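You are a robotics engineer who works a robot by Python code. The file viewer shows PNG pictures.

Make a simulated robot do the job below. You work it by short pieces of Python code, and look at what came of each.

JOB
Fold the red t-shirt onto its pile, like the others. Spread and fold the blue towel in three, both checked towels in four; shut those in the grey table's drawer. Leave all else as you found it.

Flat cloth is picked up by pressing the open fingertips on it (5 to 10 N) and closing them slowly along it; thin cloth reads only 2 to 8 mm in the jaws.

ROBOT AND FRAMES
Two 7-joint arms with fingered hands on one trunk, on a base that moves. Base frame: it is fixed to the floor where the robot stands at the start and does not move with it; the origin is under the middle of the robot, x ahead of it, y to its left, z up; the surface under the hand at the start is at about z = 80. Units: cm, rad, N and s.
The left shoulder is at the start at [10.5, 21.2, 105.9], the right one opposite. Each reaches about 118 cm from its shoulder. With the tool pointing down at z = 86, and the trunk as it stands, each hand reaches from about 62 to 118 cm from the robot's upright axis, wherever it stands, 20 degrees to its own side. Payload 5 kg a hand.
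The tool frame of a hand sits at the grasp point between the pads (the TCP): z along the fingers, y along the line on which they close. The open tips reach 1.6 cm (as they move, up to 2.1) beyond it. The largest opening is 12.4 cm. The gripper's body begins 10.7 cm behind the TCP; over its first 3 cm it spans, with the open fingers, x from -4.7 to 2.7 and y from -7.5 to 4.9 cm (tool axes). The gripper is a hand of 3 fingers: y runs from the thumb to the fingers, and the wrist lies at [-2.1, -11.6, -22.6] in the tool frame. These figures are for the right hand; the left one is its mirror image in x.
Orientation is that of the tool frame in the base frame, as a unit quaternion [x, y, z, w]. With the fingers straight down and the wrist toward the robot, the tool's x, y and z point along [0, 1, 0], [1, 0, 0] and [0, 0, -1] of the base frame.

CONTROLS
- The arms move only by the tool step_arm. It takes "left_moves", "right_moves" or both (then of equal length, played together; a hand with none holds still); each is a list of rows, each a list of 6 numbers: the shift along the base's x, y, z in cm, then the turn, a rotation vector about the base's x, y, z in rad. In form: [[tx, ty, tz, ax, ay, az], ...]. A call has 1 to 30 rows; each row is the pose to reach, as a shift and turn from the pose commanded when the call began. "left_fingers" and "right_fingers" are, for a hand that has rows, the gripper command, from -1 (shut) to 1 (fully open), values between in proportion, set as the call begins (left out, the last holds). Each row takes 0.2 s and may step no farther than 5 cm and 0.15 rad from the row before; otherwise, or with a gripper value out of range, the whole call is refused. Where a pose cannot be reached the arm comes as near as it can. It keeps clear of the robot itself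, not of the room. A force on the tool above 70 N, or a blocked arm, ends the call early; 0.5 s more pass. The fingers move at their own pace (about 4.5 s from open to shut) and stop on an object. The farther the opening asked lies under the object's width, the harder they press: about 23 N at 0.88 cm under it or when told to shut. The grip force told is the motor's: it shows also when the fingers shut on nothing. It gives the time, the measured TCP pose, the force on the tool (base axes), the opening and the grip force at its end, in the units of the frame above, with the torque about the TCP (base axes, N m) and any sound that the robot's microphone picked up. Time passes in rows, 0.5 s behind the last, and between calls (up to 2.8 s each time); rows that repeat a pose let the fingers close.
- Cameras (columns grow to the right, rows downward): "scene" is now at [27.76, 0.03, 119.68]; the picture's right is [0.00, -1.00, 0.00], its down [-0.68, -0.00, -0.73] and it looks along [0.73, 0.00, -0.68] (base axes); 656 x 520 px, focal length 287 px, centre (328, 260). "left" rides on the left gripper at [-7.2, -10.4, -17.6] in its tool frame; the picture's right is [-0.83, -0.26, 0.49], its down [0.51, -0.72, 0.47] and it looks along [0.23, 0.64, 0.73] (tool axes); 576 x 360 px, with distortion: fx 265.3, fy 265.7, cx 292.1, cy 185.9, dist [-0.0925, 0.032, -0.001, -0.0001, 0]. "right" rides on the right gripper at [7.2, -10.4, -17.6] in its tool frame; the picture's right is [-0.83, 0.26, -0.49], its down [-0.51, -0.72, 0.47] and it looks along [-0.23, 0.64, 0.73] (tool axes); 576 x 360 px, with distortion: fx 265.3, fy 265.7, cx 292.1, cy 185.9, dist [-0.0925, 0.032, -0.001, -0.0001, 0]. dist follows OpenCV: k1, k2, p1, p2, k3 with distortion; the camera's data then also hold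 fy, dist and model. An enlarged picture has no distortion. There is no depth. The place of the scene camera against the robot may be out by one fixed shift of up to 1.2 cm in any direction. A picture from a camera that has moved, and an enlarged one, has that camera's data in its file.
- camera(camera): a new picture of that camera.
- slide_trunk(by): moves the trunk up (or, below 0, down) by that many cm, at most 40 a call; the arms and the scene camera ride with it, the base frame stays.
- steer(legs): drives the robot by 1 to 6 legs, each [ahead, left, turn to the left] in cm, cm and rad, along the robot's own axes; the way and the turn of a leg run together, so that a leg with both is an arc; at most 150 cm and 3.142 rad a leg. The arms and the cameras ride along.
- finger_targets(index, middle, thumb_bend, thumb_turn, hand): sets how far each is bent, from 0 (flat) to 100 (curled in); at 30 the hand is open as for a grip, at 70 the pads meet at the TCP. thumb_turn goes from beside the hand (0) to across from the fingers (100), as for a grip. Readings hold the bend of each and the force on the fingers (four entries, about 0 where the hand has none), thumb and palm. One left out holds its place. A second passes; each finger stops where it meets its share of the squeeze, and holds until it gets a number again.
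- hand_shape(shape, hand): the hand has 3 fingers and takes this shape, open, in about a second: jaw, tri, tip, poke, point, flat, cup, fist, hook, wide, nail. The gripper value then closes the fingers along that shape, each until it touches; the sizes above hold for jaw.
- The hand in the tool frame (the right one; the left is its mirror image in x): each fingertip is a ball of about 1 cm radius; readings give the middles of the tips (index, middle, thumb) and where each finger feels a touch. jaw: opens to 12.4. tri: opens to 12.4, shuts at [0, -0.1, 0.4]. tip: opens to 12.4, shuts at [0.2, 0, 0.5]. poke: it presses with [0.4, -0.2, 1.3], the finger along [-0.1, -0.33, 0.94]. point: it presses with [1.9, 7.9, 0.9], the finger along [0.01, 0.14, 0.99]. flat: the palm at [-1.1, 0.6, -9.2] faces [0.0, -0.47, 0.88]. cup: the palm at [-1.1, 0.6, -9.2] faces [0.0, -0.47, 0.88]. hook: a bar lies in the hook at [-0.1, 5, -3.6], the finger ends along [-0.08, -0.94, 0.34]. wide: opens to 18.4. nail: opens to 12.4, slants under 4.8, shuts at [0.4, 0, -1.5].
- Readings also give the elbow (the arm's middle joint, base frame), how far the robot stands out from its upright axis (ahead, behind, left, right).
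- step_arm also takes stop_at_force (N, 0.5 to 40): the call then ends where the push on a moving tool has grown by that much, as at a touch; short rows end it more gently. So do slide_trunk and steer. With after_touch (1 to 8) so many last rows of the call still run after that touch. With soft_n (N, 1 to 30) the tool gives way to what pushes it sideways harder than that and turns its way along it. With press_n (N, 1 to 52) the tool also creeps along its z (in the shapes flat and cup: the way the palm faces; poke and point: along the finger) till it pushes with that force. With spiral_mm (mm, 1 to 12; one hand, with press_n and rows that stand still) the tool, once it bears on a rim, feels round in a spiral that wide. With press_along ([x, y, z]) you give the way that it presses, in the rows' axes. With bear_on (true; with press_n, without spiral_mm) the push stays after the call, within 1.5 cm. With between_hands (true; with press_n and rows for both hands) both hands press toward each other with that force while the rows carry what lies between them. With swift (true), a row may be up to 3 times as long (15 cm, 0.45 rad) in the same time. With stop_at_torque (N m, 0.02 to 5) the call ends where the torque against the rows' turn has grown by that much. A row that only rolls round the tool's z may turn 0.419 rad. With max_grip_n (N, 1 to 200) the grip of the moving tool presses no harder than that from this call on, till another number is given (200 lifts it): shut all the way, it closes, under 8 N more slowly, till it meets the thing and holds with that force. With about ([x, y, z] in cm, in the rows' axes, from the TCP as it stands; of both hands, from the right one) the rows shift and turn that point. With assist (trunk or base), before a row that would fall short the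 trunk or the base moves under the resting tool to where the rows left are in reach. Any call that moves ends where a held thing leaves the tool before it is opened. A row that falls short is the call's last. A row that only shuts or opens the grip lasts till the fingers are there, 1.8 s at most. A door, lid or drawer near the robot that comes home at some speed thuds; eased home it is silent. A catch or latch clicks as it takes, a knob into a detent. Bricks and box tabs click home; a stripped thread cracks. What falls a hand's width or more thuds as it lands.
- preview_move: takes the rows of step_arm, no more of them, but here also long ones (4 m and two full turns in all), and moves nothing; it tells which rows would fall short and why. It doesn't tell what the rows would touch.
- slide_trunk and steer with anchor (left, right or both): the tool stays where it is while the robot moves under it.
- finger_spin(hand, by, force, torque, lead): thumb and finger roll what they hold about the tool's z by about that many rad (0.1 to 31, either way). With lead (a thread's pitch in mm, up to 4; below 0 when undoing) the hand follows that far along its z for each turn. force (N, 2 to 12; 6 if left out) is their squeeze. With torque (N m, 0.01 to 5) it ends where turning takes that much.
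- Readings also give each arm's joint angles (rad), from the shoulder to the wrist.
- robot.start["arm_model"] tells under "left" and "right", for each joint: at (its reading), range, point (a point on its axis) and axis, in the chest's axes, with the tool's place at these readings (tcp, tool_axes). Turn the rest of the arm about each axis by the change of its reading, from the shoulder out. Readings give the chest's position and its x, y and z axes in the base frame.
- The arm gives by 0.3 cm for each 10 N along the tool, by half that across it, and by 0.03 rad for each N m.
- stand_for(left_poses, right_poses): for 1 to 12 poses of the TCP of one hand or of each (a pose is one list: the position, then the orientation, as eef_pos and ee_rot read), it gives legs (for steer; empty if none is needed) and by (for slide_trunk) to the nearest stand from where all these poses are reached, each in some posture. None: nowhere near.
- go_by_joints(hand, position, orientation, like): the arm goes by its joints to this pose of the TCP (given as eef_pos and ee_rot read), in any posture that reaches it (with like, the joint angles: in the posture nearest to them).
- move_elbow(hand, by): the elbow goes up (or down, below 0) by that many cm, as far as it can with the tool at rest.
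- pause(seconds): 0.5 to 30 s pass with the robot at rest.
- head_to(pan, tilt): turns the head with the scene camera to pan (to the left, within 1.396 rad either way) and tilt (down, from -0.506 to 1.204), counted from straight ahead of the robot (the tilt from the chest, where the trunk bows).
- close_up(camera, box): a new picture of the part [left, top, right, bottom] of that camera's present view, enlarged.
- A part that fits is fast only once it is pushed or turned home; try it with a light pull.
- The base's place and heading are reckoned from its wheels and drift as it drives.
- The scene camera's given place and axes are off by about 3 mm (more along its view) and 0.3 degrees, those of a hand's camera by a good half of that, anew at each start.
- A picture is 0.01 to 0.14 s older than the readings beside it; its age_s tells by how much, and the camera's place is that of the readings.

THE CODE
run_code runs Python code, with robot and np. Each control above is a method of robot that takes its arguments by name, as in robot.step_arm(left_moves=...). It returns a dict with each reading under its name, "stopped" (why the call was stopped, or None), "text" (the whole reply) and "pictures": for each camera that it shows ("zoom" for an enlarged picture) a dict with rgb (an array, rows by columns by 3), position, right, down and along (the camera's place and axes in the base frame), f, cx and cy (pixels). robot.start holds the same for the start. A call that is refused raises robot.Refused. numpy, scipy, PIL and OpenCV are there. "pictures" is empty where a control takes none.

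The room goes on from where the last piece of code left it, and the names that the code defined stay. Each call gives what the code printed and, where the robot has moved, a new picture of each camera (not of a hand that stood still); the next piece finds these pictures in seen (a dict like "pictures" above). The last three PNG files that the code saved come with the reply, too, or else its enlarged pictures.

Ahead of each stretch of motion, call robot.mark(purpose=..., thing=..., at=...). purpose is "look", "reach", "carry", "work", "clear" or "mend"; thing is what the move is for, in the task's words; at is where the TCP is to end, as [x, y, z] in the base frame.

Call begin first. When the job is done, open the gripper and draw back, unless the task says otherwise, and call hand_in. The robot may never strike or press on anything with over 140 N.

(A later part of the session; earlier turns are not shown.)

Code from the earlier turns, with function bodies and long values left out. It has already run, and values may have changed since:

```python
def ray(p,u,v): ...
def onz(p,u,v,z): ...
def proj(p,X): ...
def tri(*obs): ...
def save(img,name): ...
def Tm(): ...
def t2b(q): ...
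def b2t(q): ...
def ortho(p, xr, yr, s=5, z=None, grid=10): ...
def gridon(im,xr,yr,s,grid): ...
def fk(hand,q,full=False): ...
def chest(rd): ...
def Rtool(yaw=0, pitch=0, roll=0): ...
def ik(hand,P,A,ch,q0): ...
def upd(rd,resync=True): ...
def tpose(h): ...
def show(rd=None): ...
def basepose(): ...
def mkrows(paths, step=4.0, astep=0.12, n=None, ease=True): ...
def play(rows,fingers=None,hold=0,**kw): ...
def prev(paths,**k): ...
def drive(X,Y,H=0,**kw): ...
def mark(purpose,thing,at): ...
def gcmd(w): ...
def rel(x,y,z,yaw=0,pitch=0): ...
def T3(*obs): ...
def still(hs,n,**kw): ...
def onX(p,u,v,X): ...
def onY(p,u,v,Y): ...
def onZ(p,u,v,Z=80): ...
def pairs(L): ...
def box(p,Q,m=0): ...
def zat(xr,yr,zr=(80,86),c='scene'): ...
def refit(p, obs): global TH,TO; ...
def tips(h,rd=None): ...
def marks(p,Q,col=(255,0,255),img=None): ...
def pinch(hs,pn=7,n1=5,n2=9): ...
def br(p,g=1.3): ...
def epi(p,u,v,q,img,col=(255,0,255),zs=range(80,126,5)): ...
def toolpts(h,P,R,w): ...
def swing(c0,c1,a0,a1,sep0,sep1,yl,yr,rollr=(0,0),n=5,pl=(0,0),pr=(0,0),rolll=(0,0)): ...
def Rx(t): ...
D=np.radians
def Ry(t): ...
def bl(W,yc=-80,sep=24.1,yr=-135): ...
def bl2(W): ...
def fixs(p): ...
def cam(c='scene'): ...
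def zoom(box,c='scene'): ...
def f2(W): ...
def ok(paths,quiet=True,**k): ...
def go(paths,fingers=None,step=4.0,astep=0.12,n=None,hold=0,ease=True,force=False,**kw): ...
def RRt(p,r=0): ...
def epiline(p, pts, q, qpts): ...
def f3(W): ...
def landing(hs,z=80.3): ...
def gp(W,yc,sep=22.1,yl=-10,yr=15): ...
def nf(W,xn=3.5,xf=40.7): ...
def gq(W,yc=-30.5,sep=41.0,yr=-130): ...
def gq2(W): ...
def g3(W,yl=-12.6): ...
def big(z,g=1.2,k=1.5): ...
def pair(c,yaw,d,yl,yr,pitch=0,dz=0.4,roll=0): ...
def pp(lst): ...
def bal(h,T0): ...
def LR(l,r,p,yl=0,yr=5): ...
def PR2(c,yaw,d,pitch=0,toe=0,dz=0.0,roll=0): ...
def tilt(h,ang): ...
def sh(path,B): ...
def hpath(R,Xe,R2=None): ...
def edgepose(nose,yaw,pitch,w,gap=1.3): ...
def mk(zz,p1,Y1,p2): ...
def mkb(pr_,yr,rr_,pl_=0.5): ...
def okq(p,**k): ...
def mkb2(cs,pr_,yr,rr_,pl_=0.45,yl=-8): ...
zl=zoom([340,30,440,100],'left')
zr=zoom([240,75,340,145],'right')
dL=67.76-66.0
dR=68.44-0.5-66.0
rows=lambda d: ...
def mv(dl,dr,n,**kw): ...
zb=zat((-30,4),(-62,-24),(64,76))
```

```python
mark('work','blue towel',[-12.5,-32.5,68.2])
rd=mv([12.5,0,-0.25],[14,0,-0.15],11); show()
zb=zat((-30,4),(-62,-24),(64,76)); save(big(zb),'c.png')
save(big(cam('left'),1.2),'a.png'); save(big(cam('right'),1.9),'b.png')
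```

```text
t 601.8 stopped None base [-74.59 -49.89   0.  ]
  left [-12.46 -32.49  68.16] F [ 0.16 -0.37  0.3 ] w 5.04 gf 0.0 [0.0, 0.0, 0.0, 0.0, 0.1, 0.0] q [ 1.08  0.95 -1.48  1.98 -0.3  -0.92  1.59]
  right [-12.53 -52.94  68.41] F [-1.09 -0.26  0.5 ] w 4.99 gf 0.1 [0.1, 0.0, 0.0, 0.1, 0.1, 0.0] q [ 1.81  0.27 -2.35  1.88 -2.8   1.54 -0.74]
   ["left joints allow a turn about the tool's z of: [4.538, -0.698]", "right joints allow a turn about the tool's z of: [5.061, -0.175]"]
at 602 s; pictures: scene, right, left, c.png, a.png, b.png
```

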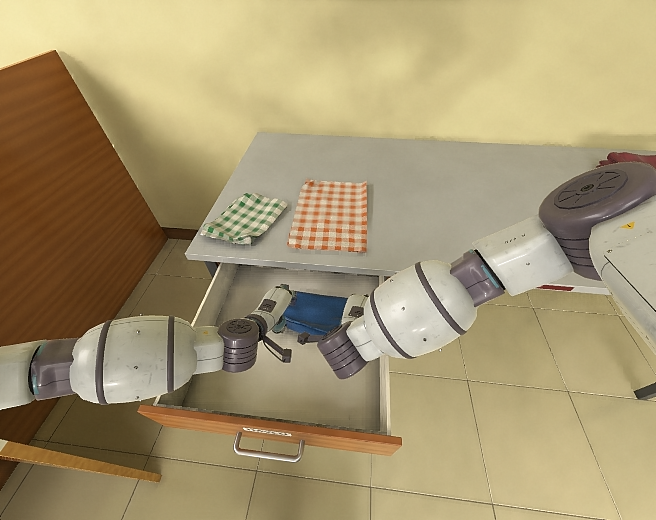

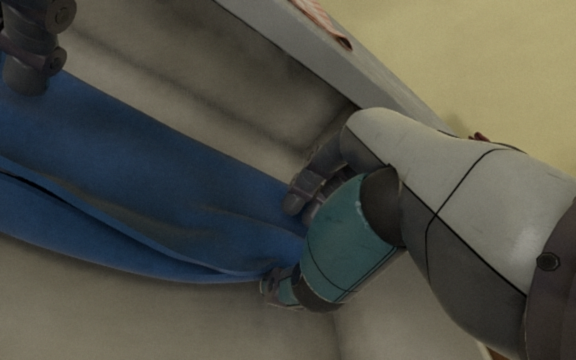

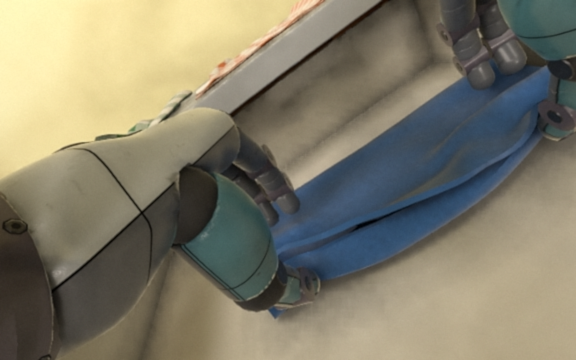

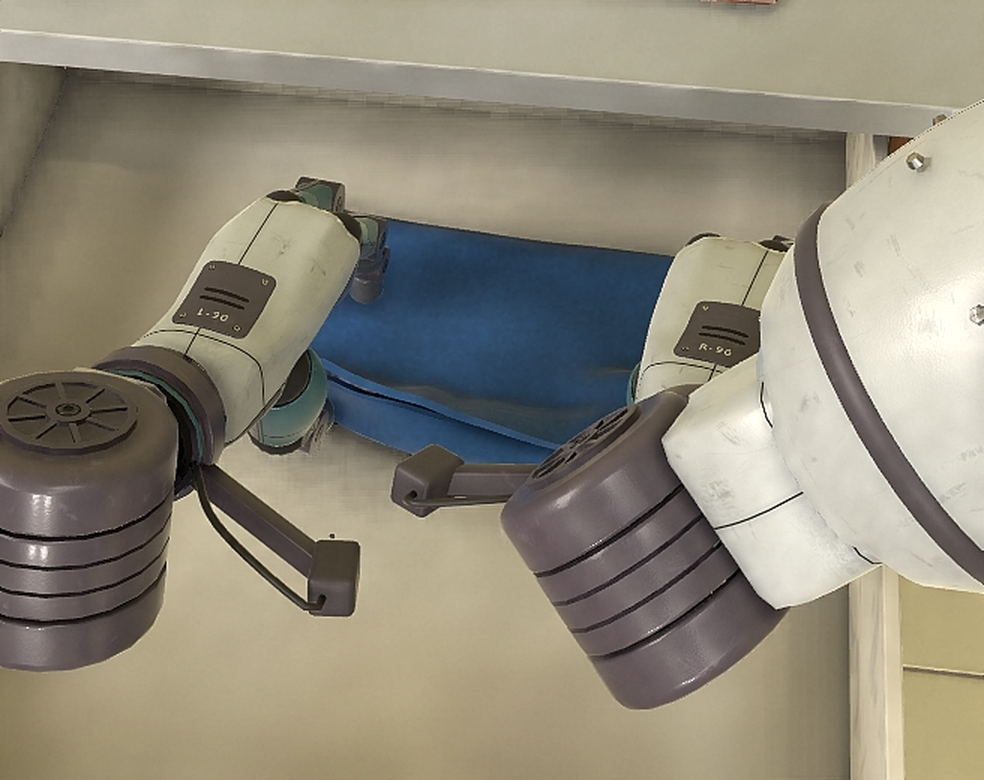

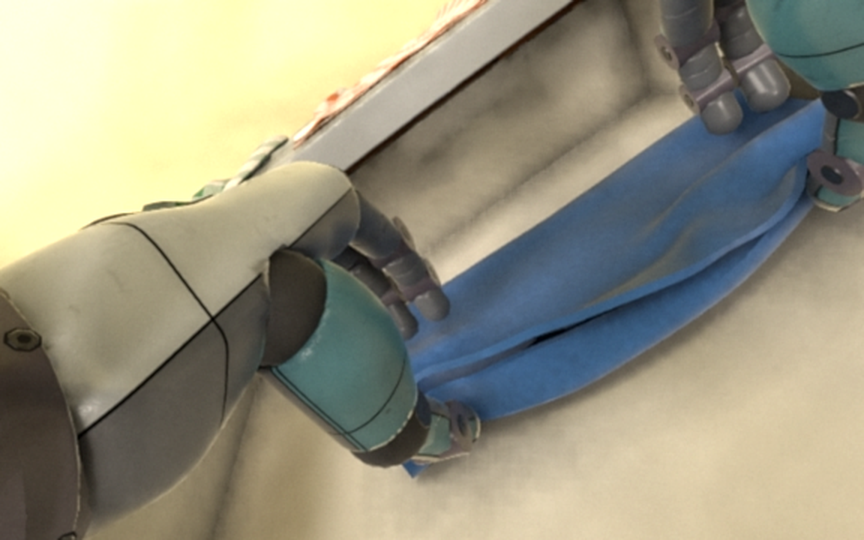

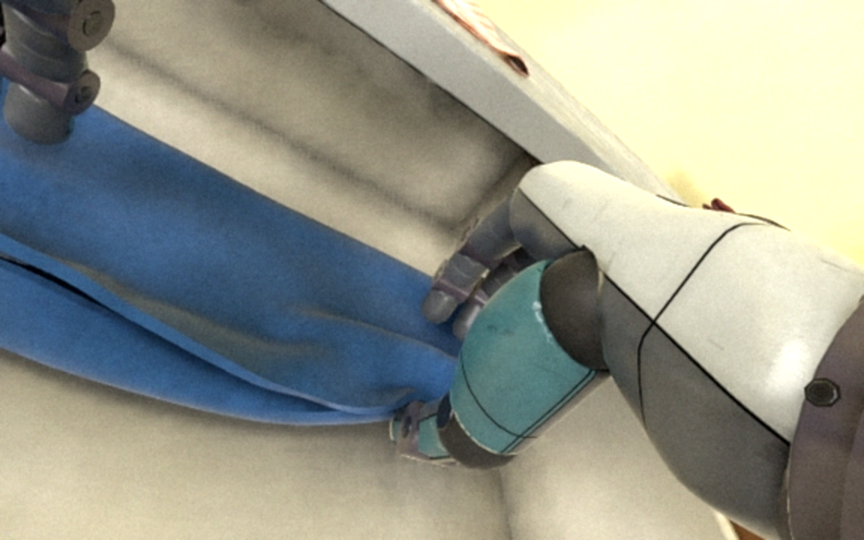

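```python
rd=mv([2.5,0,0],[2.5,0,0],3)
mark('clear','blue towel',[-15,-31,88])
rd=mv([-8,0,0.4],[-8,0,0.4],7); show()
save(big(cam('left'),1.2),'a.png')
pth={'left':[([-18,-32,78],Rtool(D(-8),0.3,0)),([-12,-27,90],Rtool(D(-5),0.15,0)),([2,-22,93],Rtool(D(-5),0.0,0))],
     'right':[([-18,-53,78],Rtool(D(-14),0.22,-0.03)),([-12,-58,90],Rtool(D(-8),0.08,0)),([2,-63,93],Rtool(D(0),0.0,0))]}
rd=go(pth,fingers={'left':gcmd(6),'right':gcmd(6)},step=3.8); show()
zb=zat((-22,6),(-62,-24),(64,70)); save(big(zb),'b.png')
z=zat((0,42),(-62,-24),(80,82)); save(ortho(z,(-2,44),(-64,-22),18,80.7,5),'c.png')
```

```text
t 604.9 stopped None base [-74.58 -49.89   0.  ]
  left [-18.02 -32.51  68.58] F [-0.16 -0.39  0.6 ] w 5.04 gf 0.1 [0.1, 0.0, 0.1, 0.1, 0.1, 0.1] q [ 1.01  1.   -1.5   2.08 -0.38 -0.98  1.63]
  right [-18.03 -53.04  68.79] F [-0.6  -0.37  0.1 ] w 5.04 gf 0.0 [0.0, 0.0, 0.0, 0.0, 0.0, 0.1] q [ 1.78  0.27 -2.37  1.98 -2.82  1.65 -0.68]
   ["left joints allow a turn about the tool's z of: [1.571, -0.698]", "right joints allow a turn about the tool's z of: [5.061, -0.175]"]
t 607.8 stopped None base [-74.6  -49.88   0.  ]
  left [  2.06 -22.    93.04] F [ 0.51 -0.43  0.3 ] w 5.86 gf 0.1 [0.1, 0.0, 0.0, 0.0, 0.0, 0.1] q [ 1.6   1.03 -1.33  1.85  0.89 -1.06  0.84]
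  right [  2.02 -62.93  93.13] F [ 0.08 -0.18  0.  ] w 5.81 gf 0.0 [0.0, 0.0, 0.1, 0.0, 0.1, 0.0] q [ 2.26  0.67 -2.19  1.87 -2.23  0.92 -1.61]
   ["left joints allow a turn about the tool's z of: [3.491, -2.269]", "right joints allow a turn about the tool's z of: [5.236, -0.698]"]
at 608 s; pictures: scene, right, left, a.png, b.png, c.png
```

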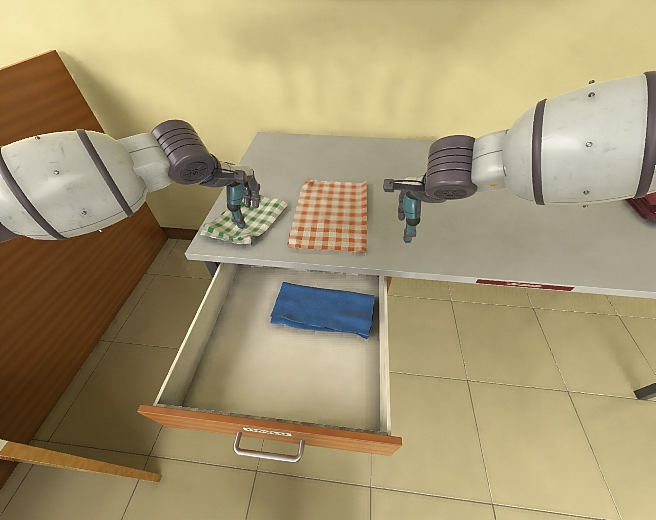

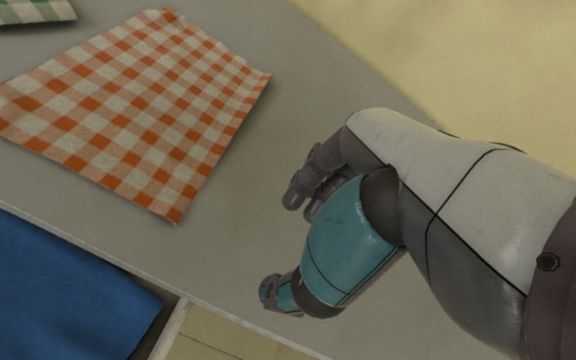

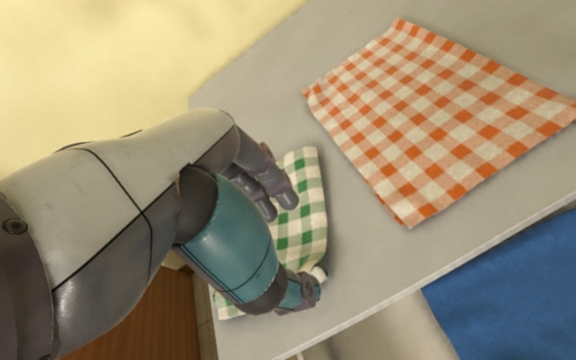

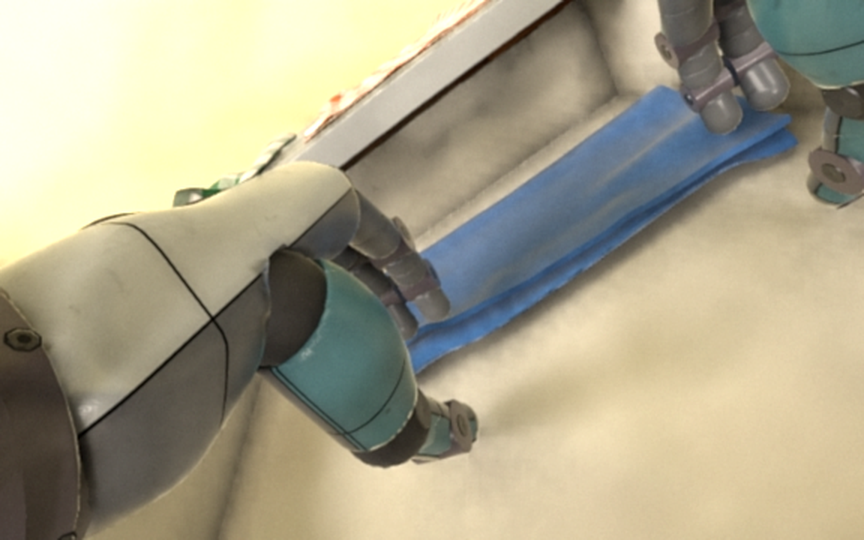

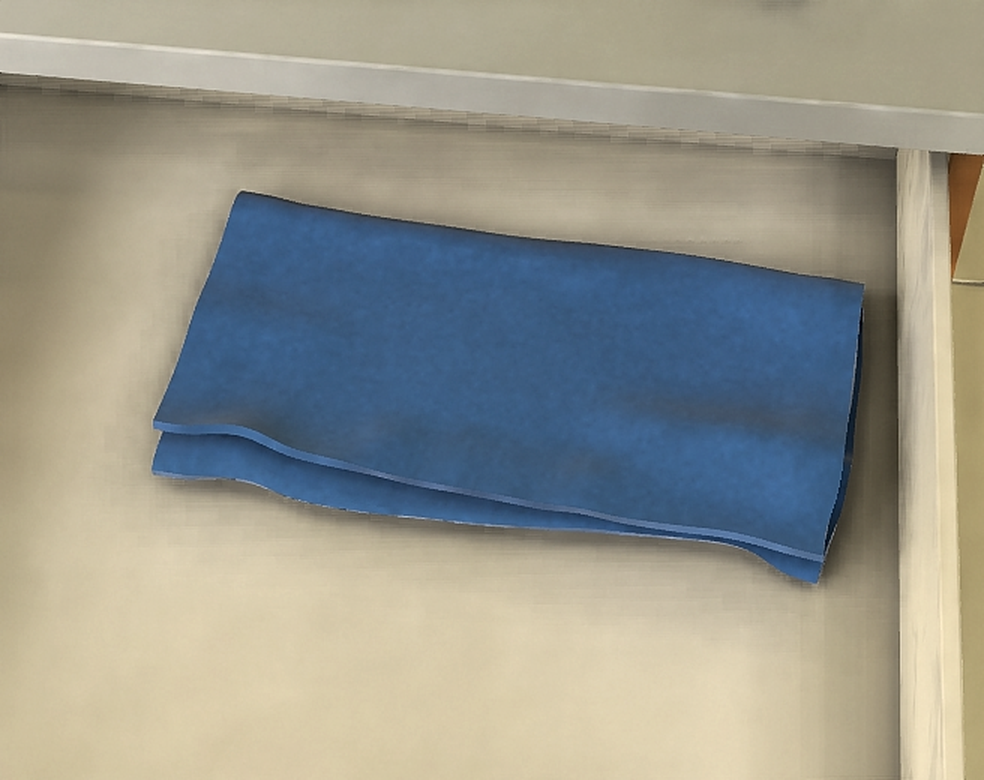

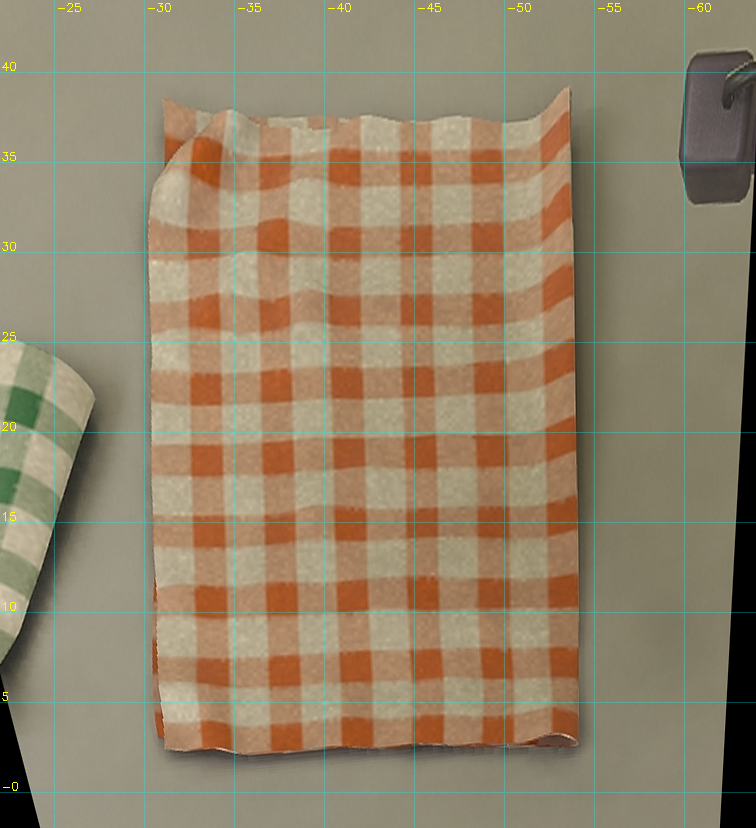

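```python
print('blue',[np.round(onZ(zb,u/1.5,v/1.5,z_),1) for u,v,z_ in ((152,472,66.3),(500,527,66),(818,583,66.3),(242,191,67),(864,284,67))])
d=17.4; toe=7
pre=[PR2([14,-42.2,89],0.5,24,toe=5),PR2([19.9,-42.2,82.7],0.5,d,toe=toe,dz=.5)]
lift=[PR2([19.9,-42.2,87],0.5,d-.4,toe=toe,dz=.5),PR2([17,-42.4,99],0,d-.4,toe=toe,dz=.5),PR2([-10,-43.5,99],0,d-.4,-.1,toe=toe,dz=.5),PR2([-34,-43.7,95],0,d-.4,-.35,toe=toe,dz=.5),PR2([-38.5,-43.7,83],0,d-.4,-.4,toe=toe,dz=.5)]
lay=[PR2([-35.5,-43.7,78.5],0,d-.4,-.45,toe=toe,dz=.5),PR2([-28.5,-43.7,72.8],0,d-.4,-.55,toe=toe,dz=.5),PR2([-23.5,-43.7,69.8],0,d-.4,-.6,toe=toe,dz=.5)]
print(ok(pp(pre)),ok(pp(pre+lift[:3]),step=4.5),ok(pp(pre[1:]+lift+lay),step=4.8))
```

```text
blue [array([-14.9, -27.8,  66.3]), array([-15.8, -42.8,  66. ]), array([-17.1, -56.1,  66.3]), array([ -0.2, -28.7,  67. ]), array([ -2.6, -58. ,  67. ])]
28 rows; left hand would fall short: row 20, 21, 22, 23 (row 20: joint 4 at its end (1 is at the shoulder); short by 3.3 cm and 0.035 rad; another posture of the arm reaches the last pose; with assist the robot looks for a place from which the rows are in reach)
True True False
at 608 s; pictures: scene
```

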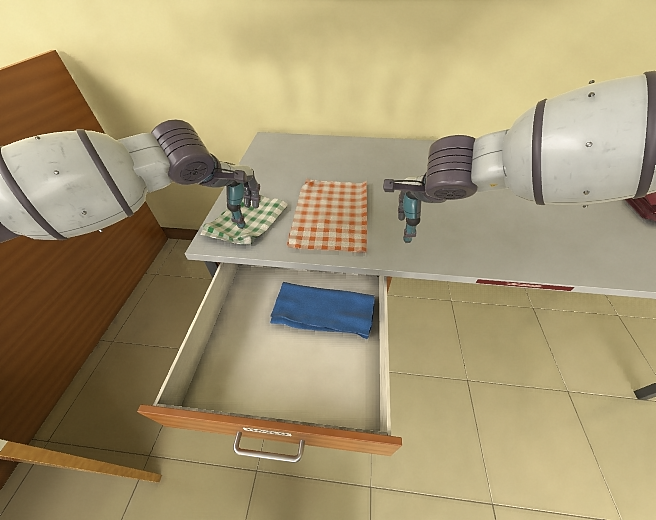

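```python
Yo=-43.7
def liftp(Xe,pe): return [PR2([19.9,-42.2,87],0.5,d-.4,toe=toe,dz=.5),PR2([17,-42.4,98],0,d-.4,toe=toe,dz=.5),PR2([-7,-43.2,98],0,d-.4,-.1,toe=toe,dz=.5),PR2([-24,Yo,87],0,d-.4,-.35,toe=toe,dz=.5),PR2([Xe,Yo,82],0,d-.4,pe,toe=toe,dz=.5)]
for Xe,pe in ((-38,-.4),(-38,-.55),(-36,-.4),(-36,-.55)):
    print(Xe,pe,okq(pp(pre[1:]+liftp(Xe,pe)+lay),step=4.8))
mark('reach','orange checked towel',[19.9,-33.5,82])
rd=go(pp(pre),step=3.5); show()
TL=np.array(rd['left_torque']); TR=np.array(rd['right_torque'])
rd=still(['left','right'],6,press_n=8); show()
bal('left',TL); bal('right',TR); print(tips('left'));print(tips('right'))
a=zoom([150,100,450,340],'left'); b=zoom([126,100,426,340],'right')
save(big(a,1.3),'a.png'); save(big(b,1.8),'b.png')
```

```text
-38 -0.4 True
-38 -0.55 True
-36 -0.4 True
-36 -0.55 True
t 610.2 stopped None base [-74.59 -49.89   0.  ]
  left [ 19.76 -33.52  82.76] F [ 0.06 -0.63  0.5 ] w 5.86 gf 0.0 [0.0, 0.0, 0.0, 0.1, 0.0, 0.0] q [ 1.6   0.55 -1.38  1.2   0.87 -0.9   0.68]
  right [ 19.96 -50.82  83.37] F [ 0.34 -0.29  0.1 ] w 5.81 gf 0.1 [0.1, 0.0, 0.0, 0.0, 0.0, 0.0] q [ 1.99  0.25 -2.13  1.11 -1.95  0.65 -2.04]
   ["left joints allow a turn about the tool's z of: [1.222, -1.571]", "right joints allow a turn about the tool's z of: [1.396, -0.349]"]
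t 611.7 stopped None base [-74.58 -49.89   0.  ]
  left [ 19.8  -33.46  81.54] F [ 0.85 -0.94  7.7 ] w 5.88 gf 0.0 [0.0, 0.1, 0.1, 0.0, 0.0, 0.0] q [ 1.58  0.54 -1.37  1.18  0.86 -0.88  0.68]
  right [ 20.05 -50.83  82.18] F [ 0.02 -0.54  7.9 ] w 5.98 gf 0.0 [0.0, 0.0, 0.1, 0.0, 0.0, 0.0] q [ 1.97  0.24 -2.13  1.1  -1.98  0.64 -2.02]
   ["left joints allow a turn about the tool's z of: [1.222, -1.571]", "right joints allow a turn about the tool's z of: [1.396, -0.349]"]
left torque in tool [ 0.12  0.06 -0.02] F tool [-0.82  0.97 -7.7 ]
right torque in tool [-0.27  0.03  0.03] F tool [-0.52 -0.   -7.9 ]
[[ 23.62 -34.86  81.11]
 [ 23.87 -32.35  81.04]
 [ 15.82 -33.    81.1 ]]
[[ 23.74 -49.56  81.7 ]
 [ 24.27 -51.92  81.74]
 [ 16.02 -51.41  81.87]]
at 612 s; pictures: scene, right, left, a.png, b.png
```

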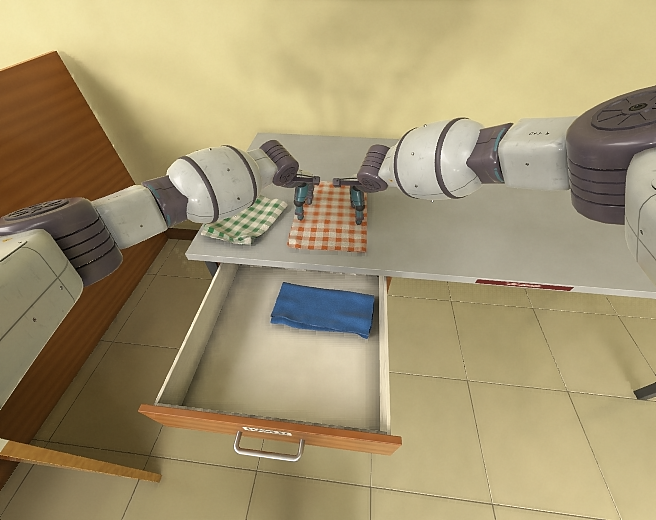

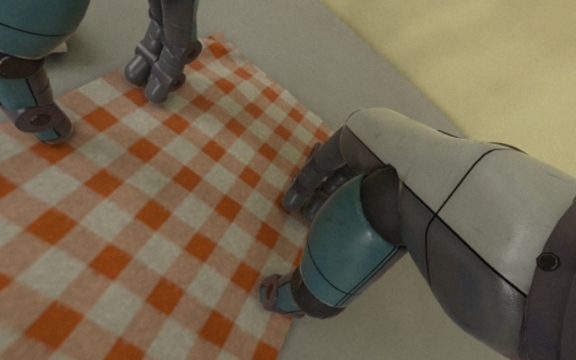

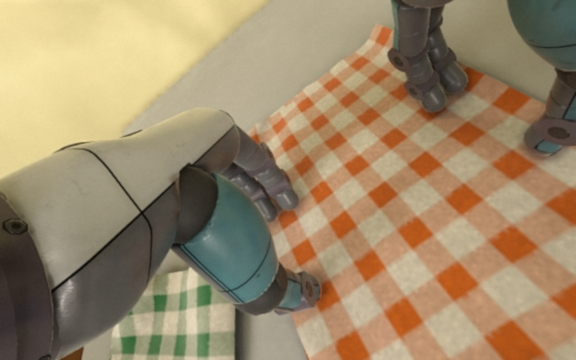

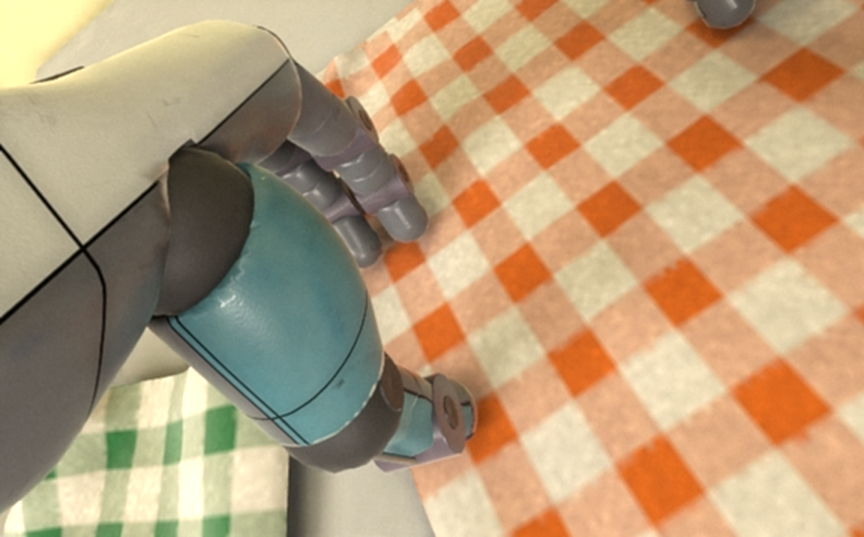

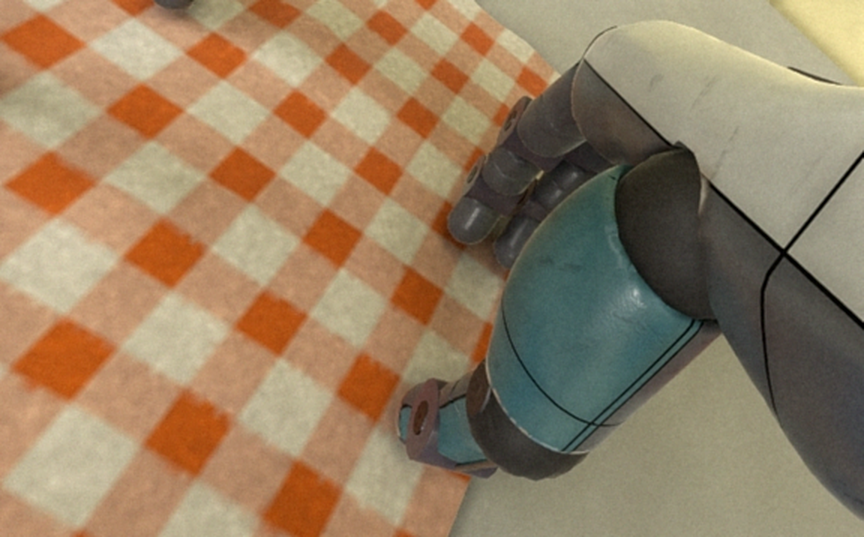

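```python
mark('work','orange checked towel',[19.9,-33.5,81.5])
rd=upd(robot.step_arm(left_moves=[[0,0,0]+tilt('left',-0.005)]*3,right_moves=[[0,0,0]+tilt('right',0.017)]*3,press_n=8))
bal('left',TL); bal('right',TR)
rd=still(['left','right'],13,fingers=-1,press_n=8); show()
for h in ('left','right'): print(rd[h+'_fingertips'],rd[h+'_bend'])
a=zoom([150,100,450,340],'left'); b=zoom([126,100,426,340],'right')
save(big(a,1.3),'a.png'); save(big(b,1.8),'b.png')
z=zat((0,40),(-58,-26),(80,84)); save(big(z),'c.png')
```

```text
left torque in tool [-0.15  0.1   0.03] F tool [-0.19  1.05 -7.4 ]
right torque in tool [ 0.32 -0.04  0.03] F tool [-0.38  0.88 -9.09]
t 618.0 stopped None base [-74.58 -49.89   0.  ]
  left [ 19.82 -33.59  81.56] F [ 0.6  -2.14  8.2 ] w 0.0 gf 23.0 [0.0, 0.1, 0.0, 0.0, 0.0, 0.0] q [ 1.58  0.53 -1.37  1.17  0.87 -0.89  0.68]
  right [ 19.87 -50.67  82.19] F [-0.44  2.76  7.2 ] w 0.0 gf 23.6 [0.1, 0.1, 0.1, 0.0, 0.0, 0.0] q [ 1.97  0.25 -2.13  1.11 -2.    0.63 -2.  ]
   ["left joints allow a turn about the tool's z of: [1.222, -1.571]", "right joints allow a turn about the tool's z of: [1.396, -0.349]"]
[[-0.84, 0.11, 0.37], [1.44, 0.18, 0.41], [-0.07, -1.78, 0.33]] [71.0, 72.0, 65.0, 100.0]
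[[1.22, 0.37, 0.45], [-1.68, 0.43, 0.39], [0.13, -1.39, 0.33]] [71.0, 71.0, 68.0, 100.0]
at 618 s; pictures: scene, right, left, a.png, b.png, c.png
```

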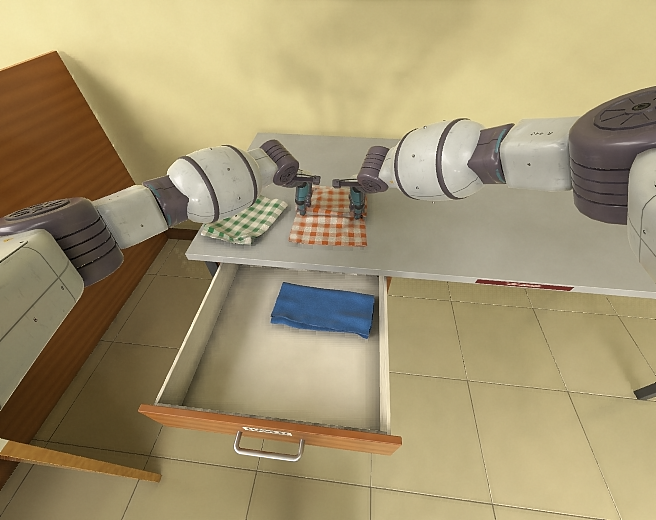

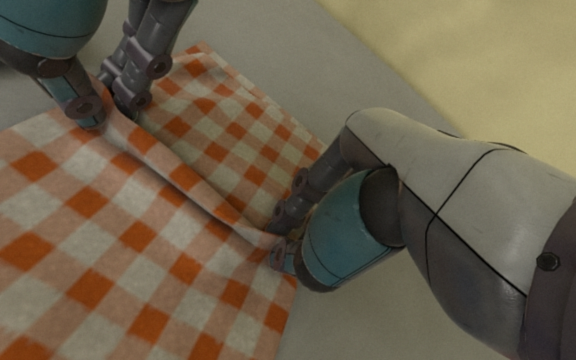

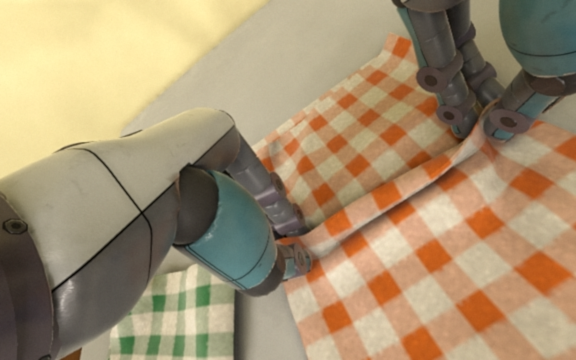

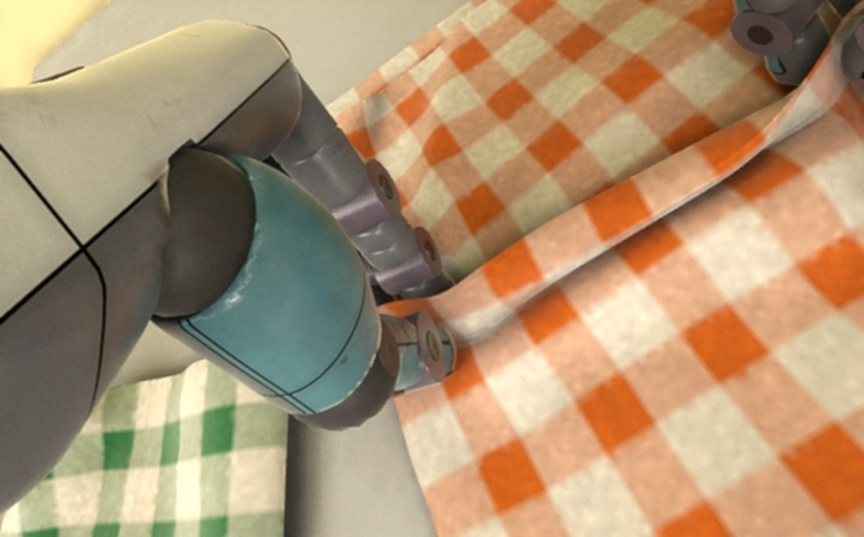

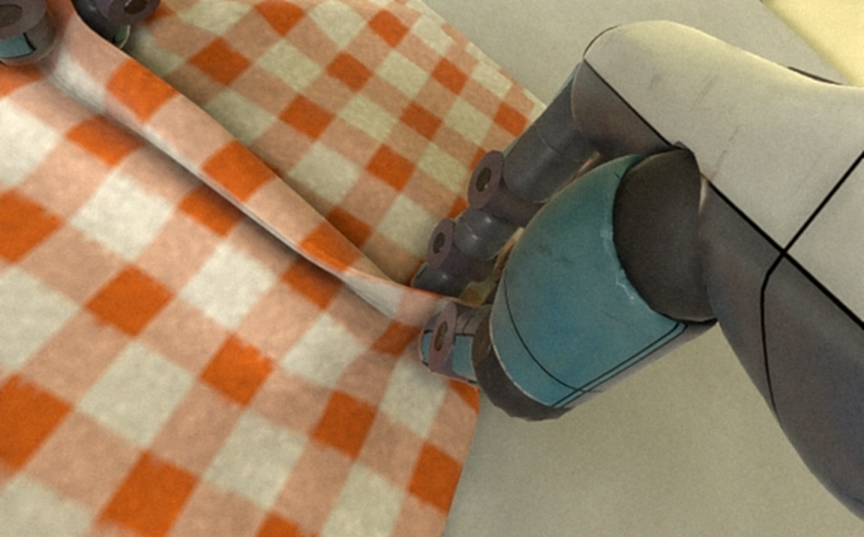

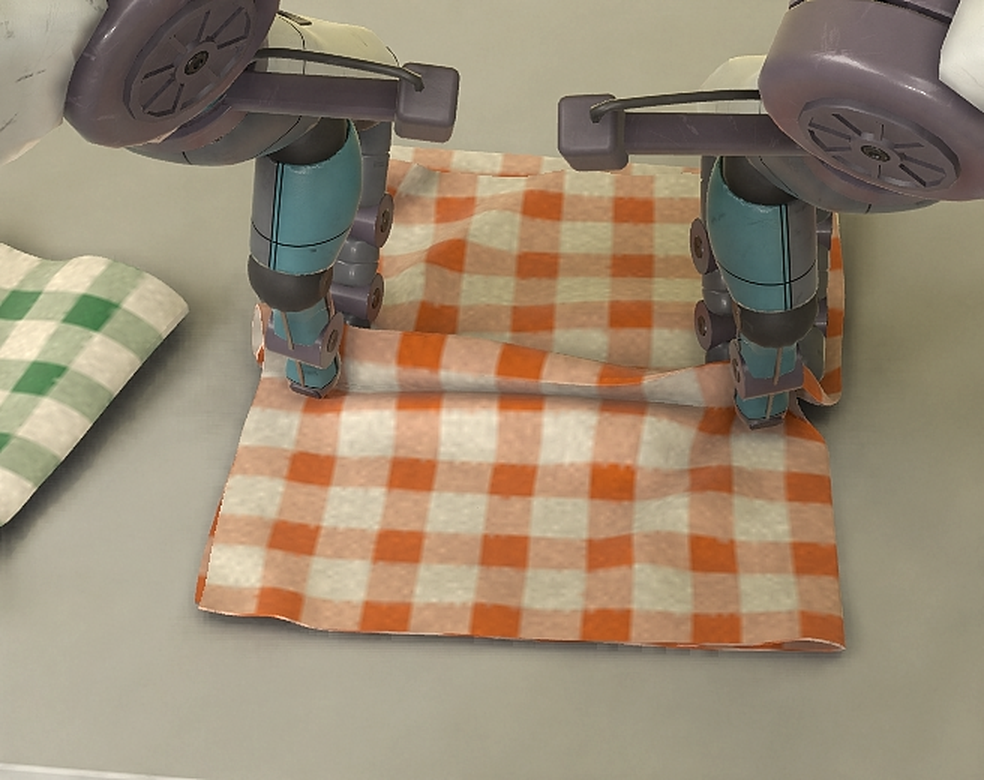

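```python
mark('carry','orange checked towel',[-23.5,-35.3,70])
d=17.1
L=liftp(-37.5,-.45)
rd=go(pp([L[0],PR2([19,-42.3,96],0,d-.4,toe=toe,dz=.5),PR2([10,-42.7,99],0,d-.4,toe=toe,dz=.5)]),step=2.8); show()
z=zat((4,16),(-58,-26),(80,102)); save(big(z),'c.png')
```

```text
t 620.6 stopped None base [-74.59 -49.89   0.  ]
  left [ 10.04 -34.28  98.47] F [ 0.18 -0.91 -0.2 ] w 0.0 gf 22.6 [0.0, 0.0, 0.0, 0.0, 0.0, 0.1] q [ 1.71  0.74 -1.32  1.66  0.91 -1.19  0.84]
  right [ 10.08 -51.17  98.87] F [ 0.33  0.25 -0.1 ] w 0.0 gf 22.2 [0.0, 0.0, 0.0, 0.1, 0.0, 0.1] q [ 2.26  0.43 -2.1   1.59 -2.    0.86 -1.84]
   ["left joints allow a turn about the tool's z of: [3.316, -2.618]", "right joints allow a turn about the tool's z of: [2.618, -0.698]"]
at 621 s; pictures: scene, right, left, c.png
```

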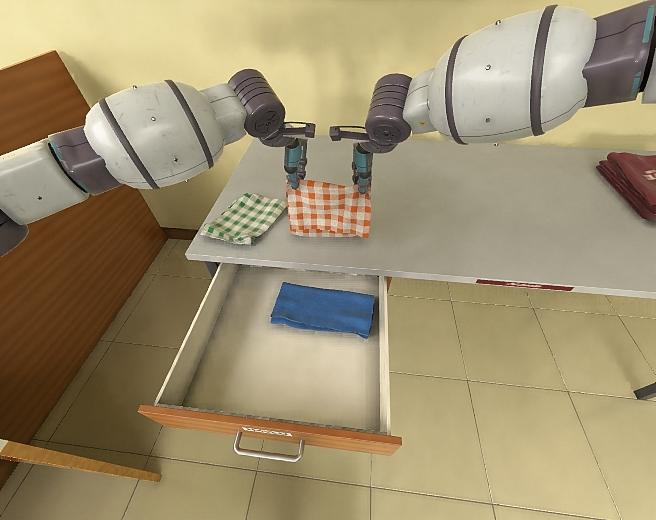

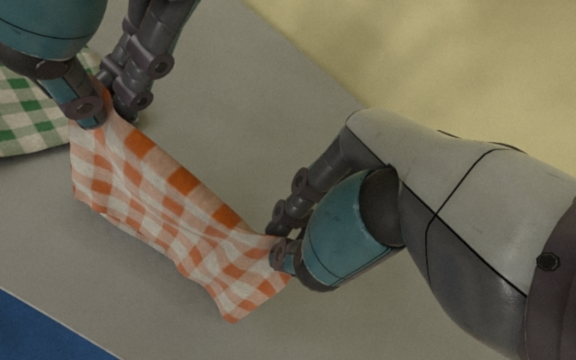

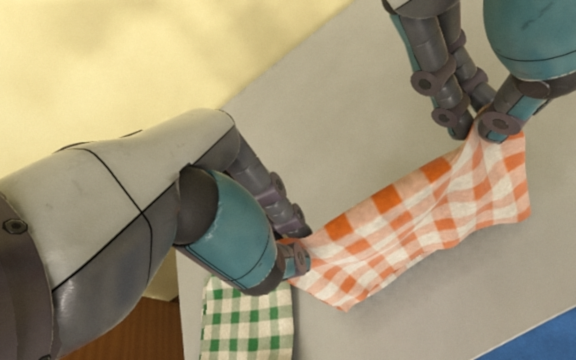

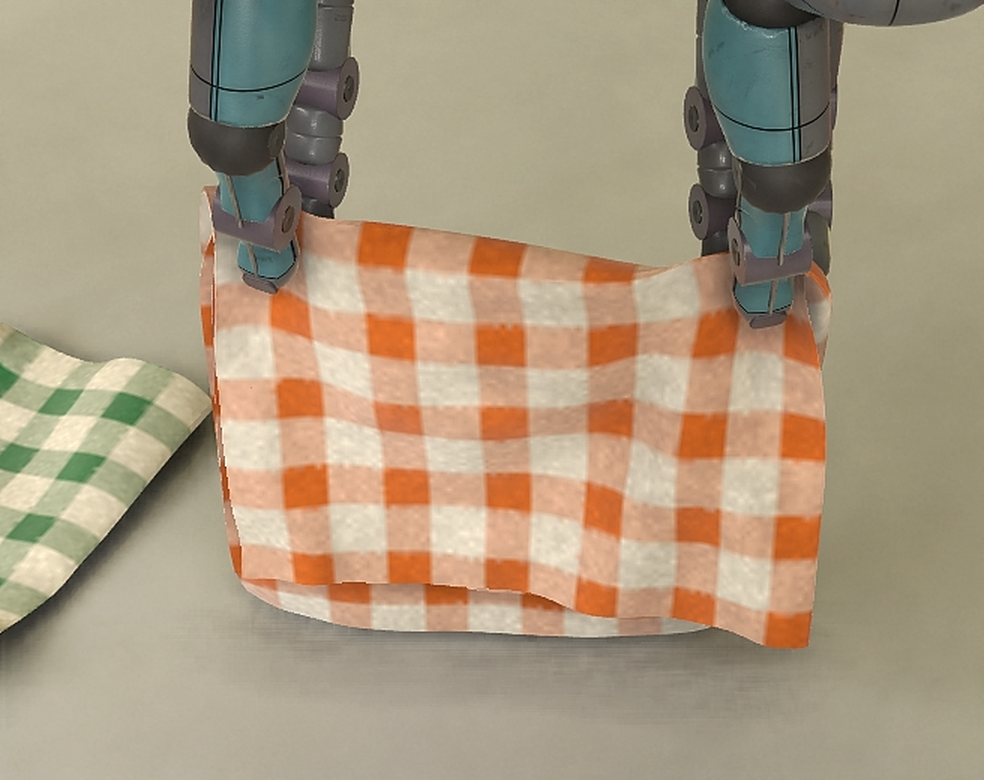

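```python
dd=d-.4
w=[PR2([-7,-43.2,99.5],0,dd,-.1,toe=toe,dz=.5),PR2([-24,Yo,89.5],0,dd,-.3,toe=toe,dz=.5),PR2([-37,Yo,85],0,dd,-.4,toe=toe,dz=.5)]
lay=[PR2([-34.3,Yo,80.5],0,dd,-.45,toe=toe,dz=.5),PR2([-27.5,Yo,74],0,dd,-.55,toe=toe,dz=.5),PR2([-21.7,Yo,70.3],0,dd,-.62,toe=toe,dz=.5)]
print(ok(pp(w+lay),step=3.2))
rd=go(pp(w),step=3.2); show()
z=zat((-43,-30),(-60,-28),(65,88)); save(big(z),'c.png')
```

```text
24 rows; left hand would fall short: row 16 (row 16: joint 4 at its end (1 is at the shoulder); short by 0.7 cm and 0.0 rad; another posture of the arm reaches the last pose; with assist the robot looks for a place from which the rows are in reach)
False
17 rows; left hand would fall short: row 17 (row 17: joint 4 at its end (1 is at the shoulder); short by 0.6 cm and 0.0 rad; the last pose is in reach with the trunk moved by 5.0 cm; with assist the robot looks for a place from which the rows are in reach)
Traceback (most recent call last):
  File "code212", line 5, in <module>
    rd=go(pp(w),step=3.2); show()
  File "code81", line 12, in go
    if not force and not ok(paths,step=step,astep=astep,n=n,ease=ease): raise RuntimeError('not in reach; nothing moved')
                                                                        ^^^^^^^^^^^^^^^^^^^^^^^^^^^^^^^^^^^^^^^^^^^^^^^^^
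RuntimeError: not in reach; nothing moved
at 624 s; pictures: scene
```

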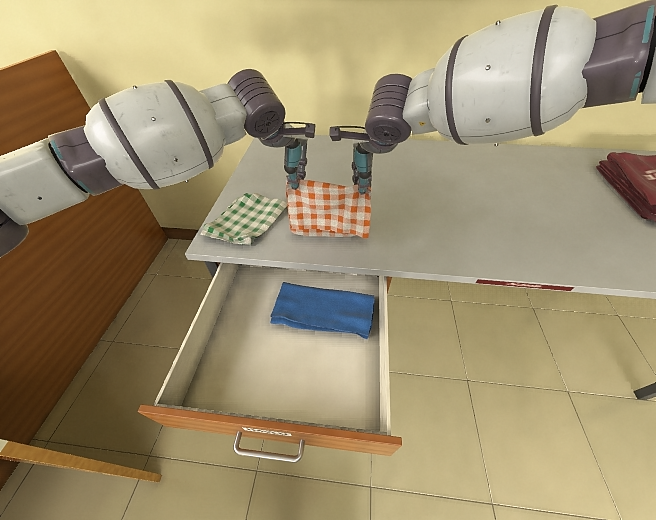

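```python
w=[PR2([-7,-43.2,99.5],0,dd,-.15,toe=toe,dz=.5),PR2([-23,Yo,89.5],0,dd,-.42,toe=toe,dz=.5),PR2([-36,Yo,84.3],0,dd,-.6,toe=toe,dz=.5)]
lay=[PR2([-33.3,Yo,80],0,dd,-.6,toe=toe,dz=.5),PR2([-27,Yo,74],0,dd,-.6,toe=toe,dz=.5),PR2([-21.7,Yo,70.3],0,dd,-.62,toe=toe,dz=.5)]
print(ok(pp(w+lay),step=3.2))
rd=go(pp(w),step=3.2); show()
z=zat((-43,-30),(-60,-28),(65,88)); save(big(z),'c.png')
```

```text
True
t 631.7 stopped None base [-74.58 -49.89   0.  ]
  left [-35.96 -35.29  83.75] F [-0.08 -0.58 -0.1 ] w 0.0 gf 23.1 [0.0, 0.0, 0.0, 0.0, 0.0, 0.0] q [ 1.42  1.04 -1.48  2.39  1.06 -1.42  1.25]
  right [-35.89 -52.22  84.2 ] F [ 1.78  0.67 -0.4 ] w 0.0 gf 23.5 [0.0, 0.0, 0.0, 0.1, 0.0, 0.0] q [ 2.12  0.55 -2.21  2.33 -1.97  1.03 -1.38]
   ["left joints allow a turn about the tool's z of: [4.189, -1.745]", "right joints allow a turn about the tool's z of: [5.061, -1.047]"]
at 632 s; pictures: scene, right, left, c.png
```

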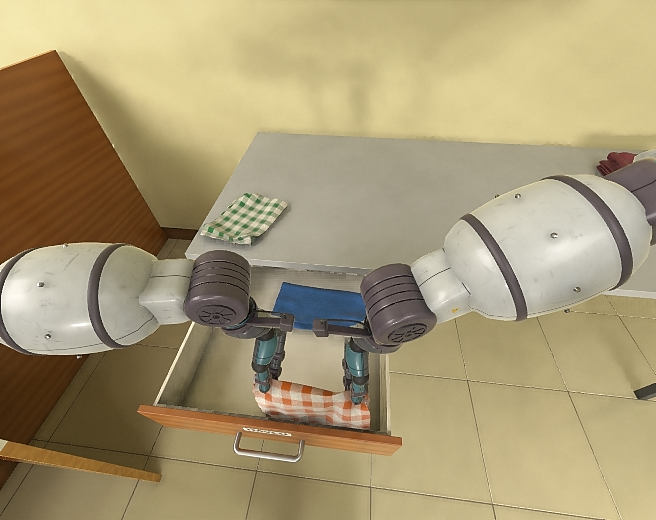

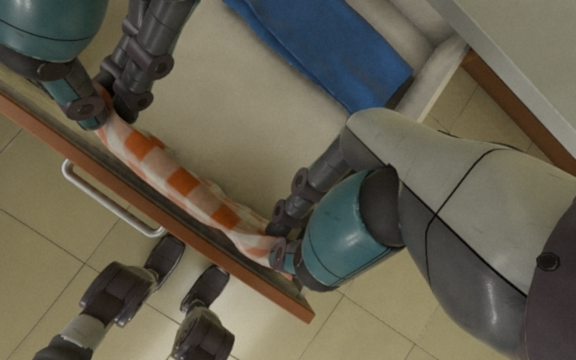

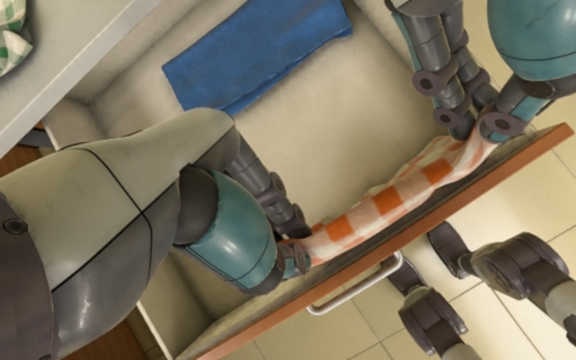

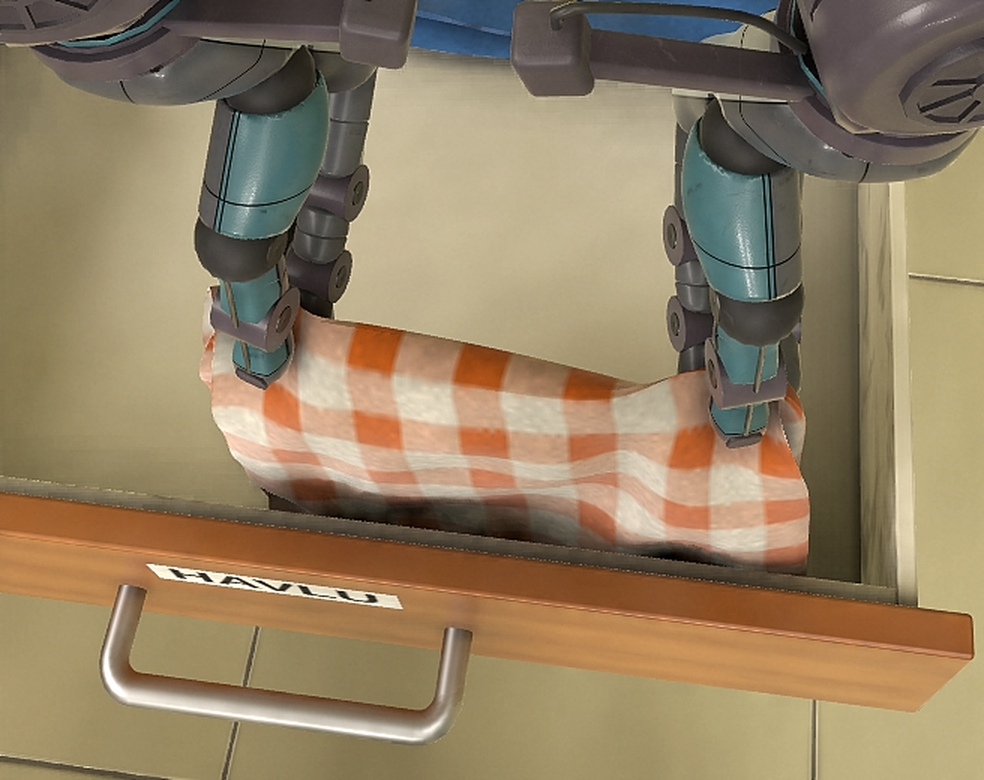

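```python
rd=go(pp(lay),step=2.2); show()
z=zat((-43,-14),(-60,-28),(65,74)); save(big(z),'c.png')
```

```text
t 638.1 stopped None base [-74.59 -49.89   0.  ]
  left [-21.68 -35.27  69.79] F [-0.22 -0.75  0.4 ] w 0.0 gf 23.7 [0.0, 0.0, 0.0, 0.0, 0.0, 0.0] q [ 1.36  0.84 -1.51  1.86  1.06 -1.24  0.98]
  right [-21.59 -52.22  70.27] F [ 1.57  0.9  -0.2 ] w 0.0 gf 22.8 [0.0, 0.0, 0.0, 0.1, 0.0, 0.0] q [ 1.89  0.48 -2.19  1.81 -1.87  0.89 -1.77]
   ["left joints allow a turn about the tool's z of: [3.491, -2.269]", "right joints allow a turn about the tool's z of: [5.411, -0.698]"]
at 639 s; pictures: scene, right, left, c.png
```

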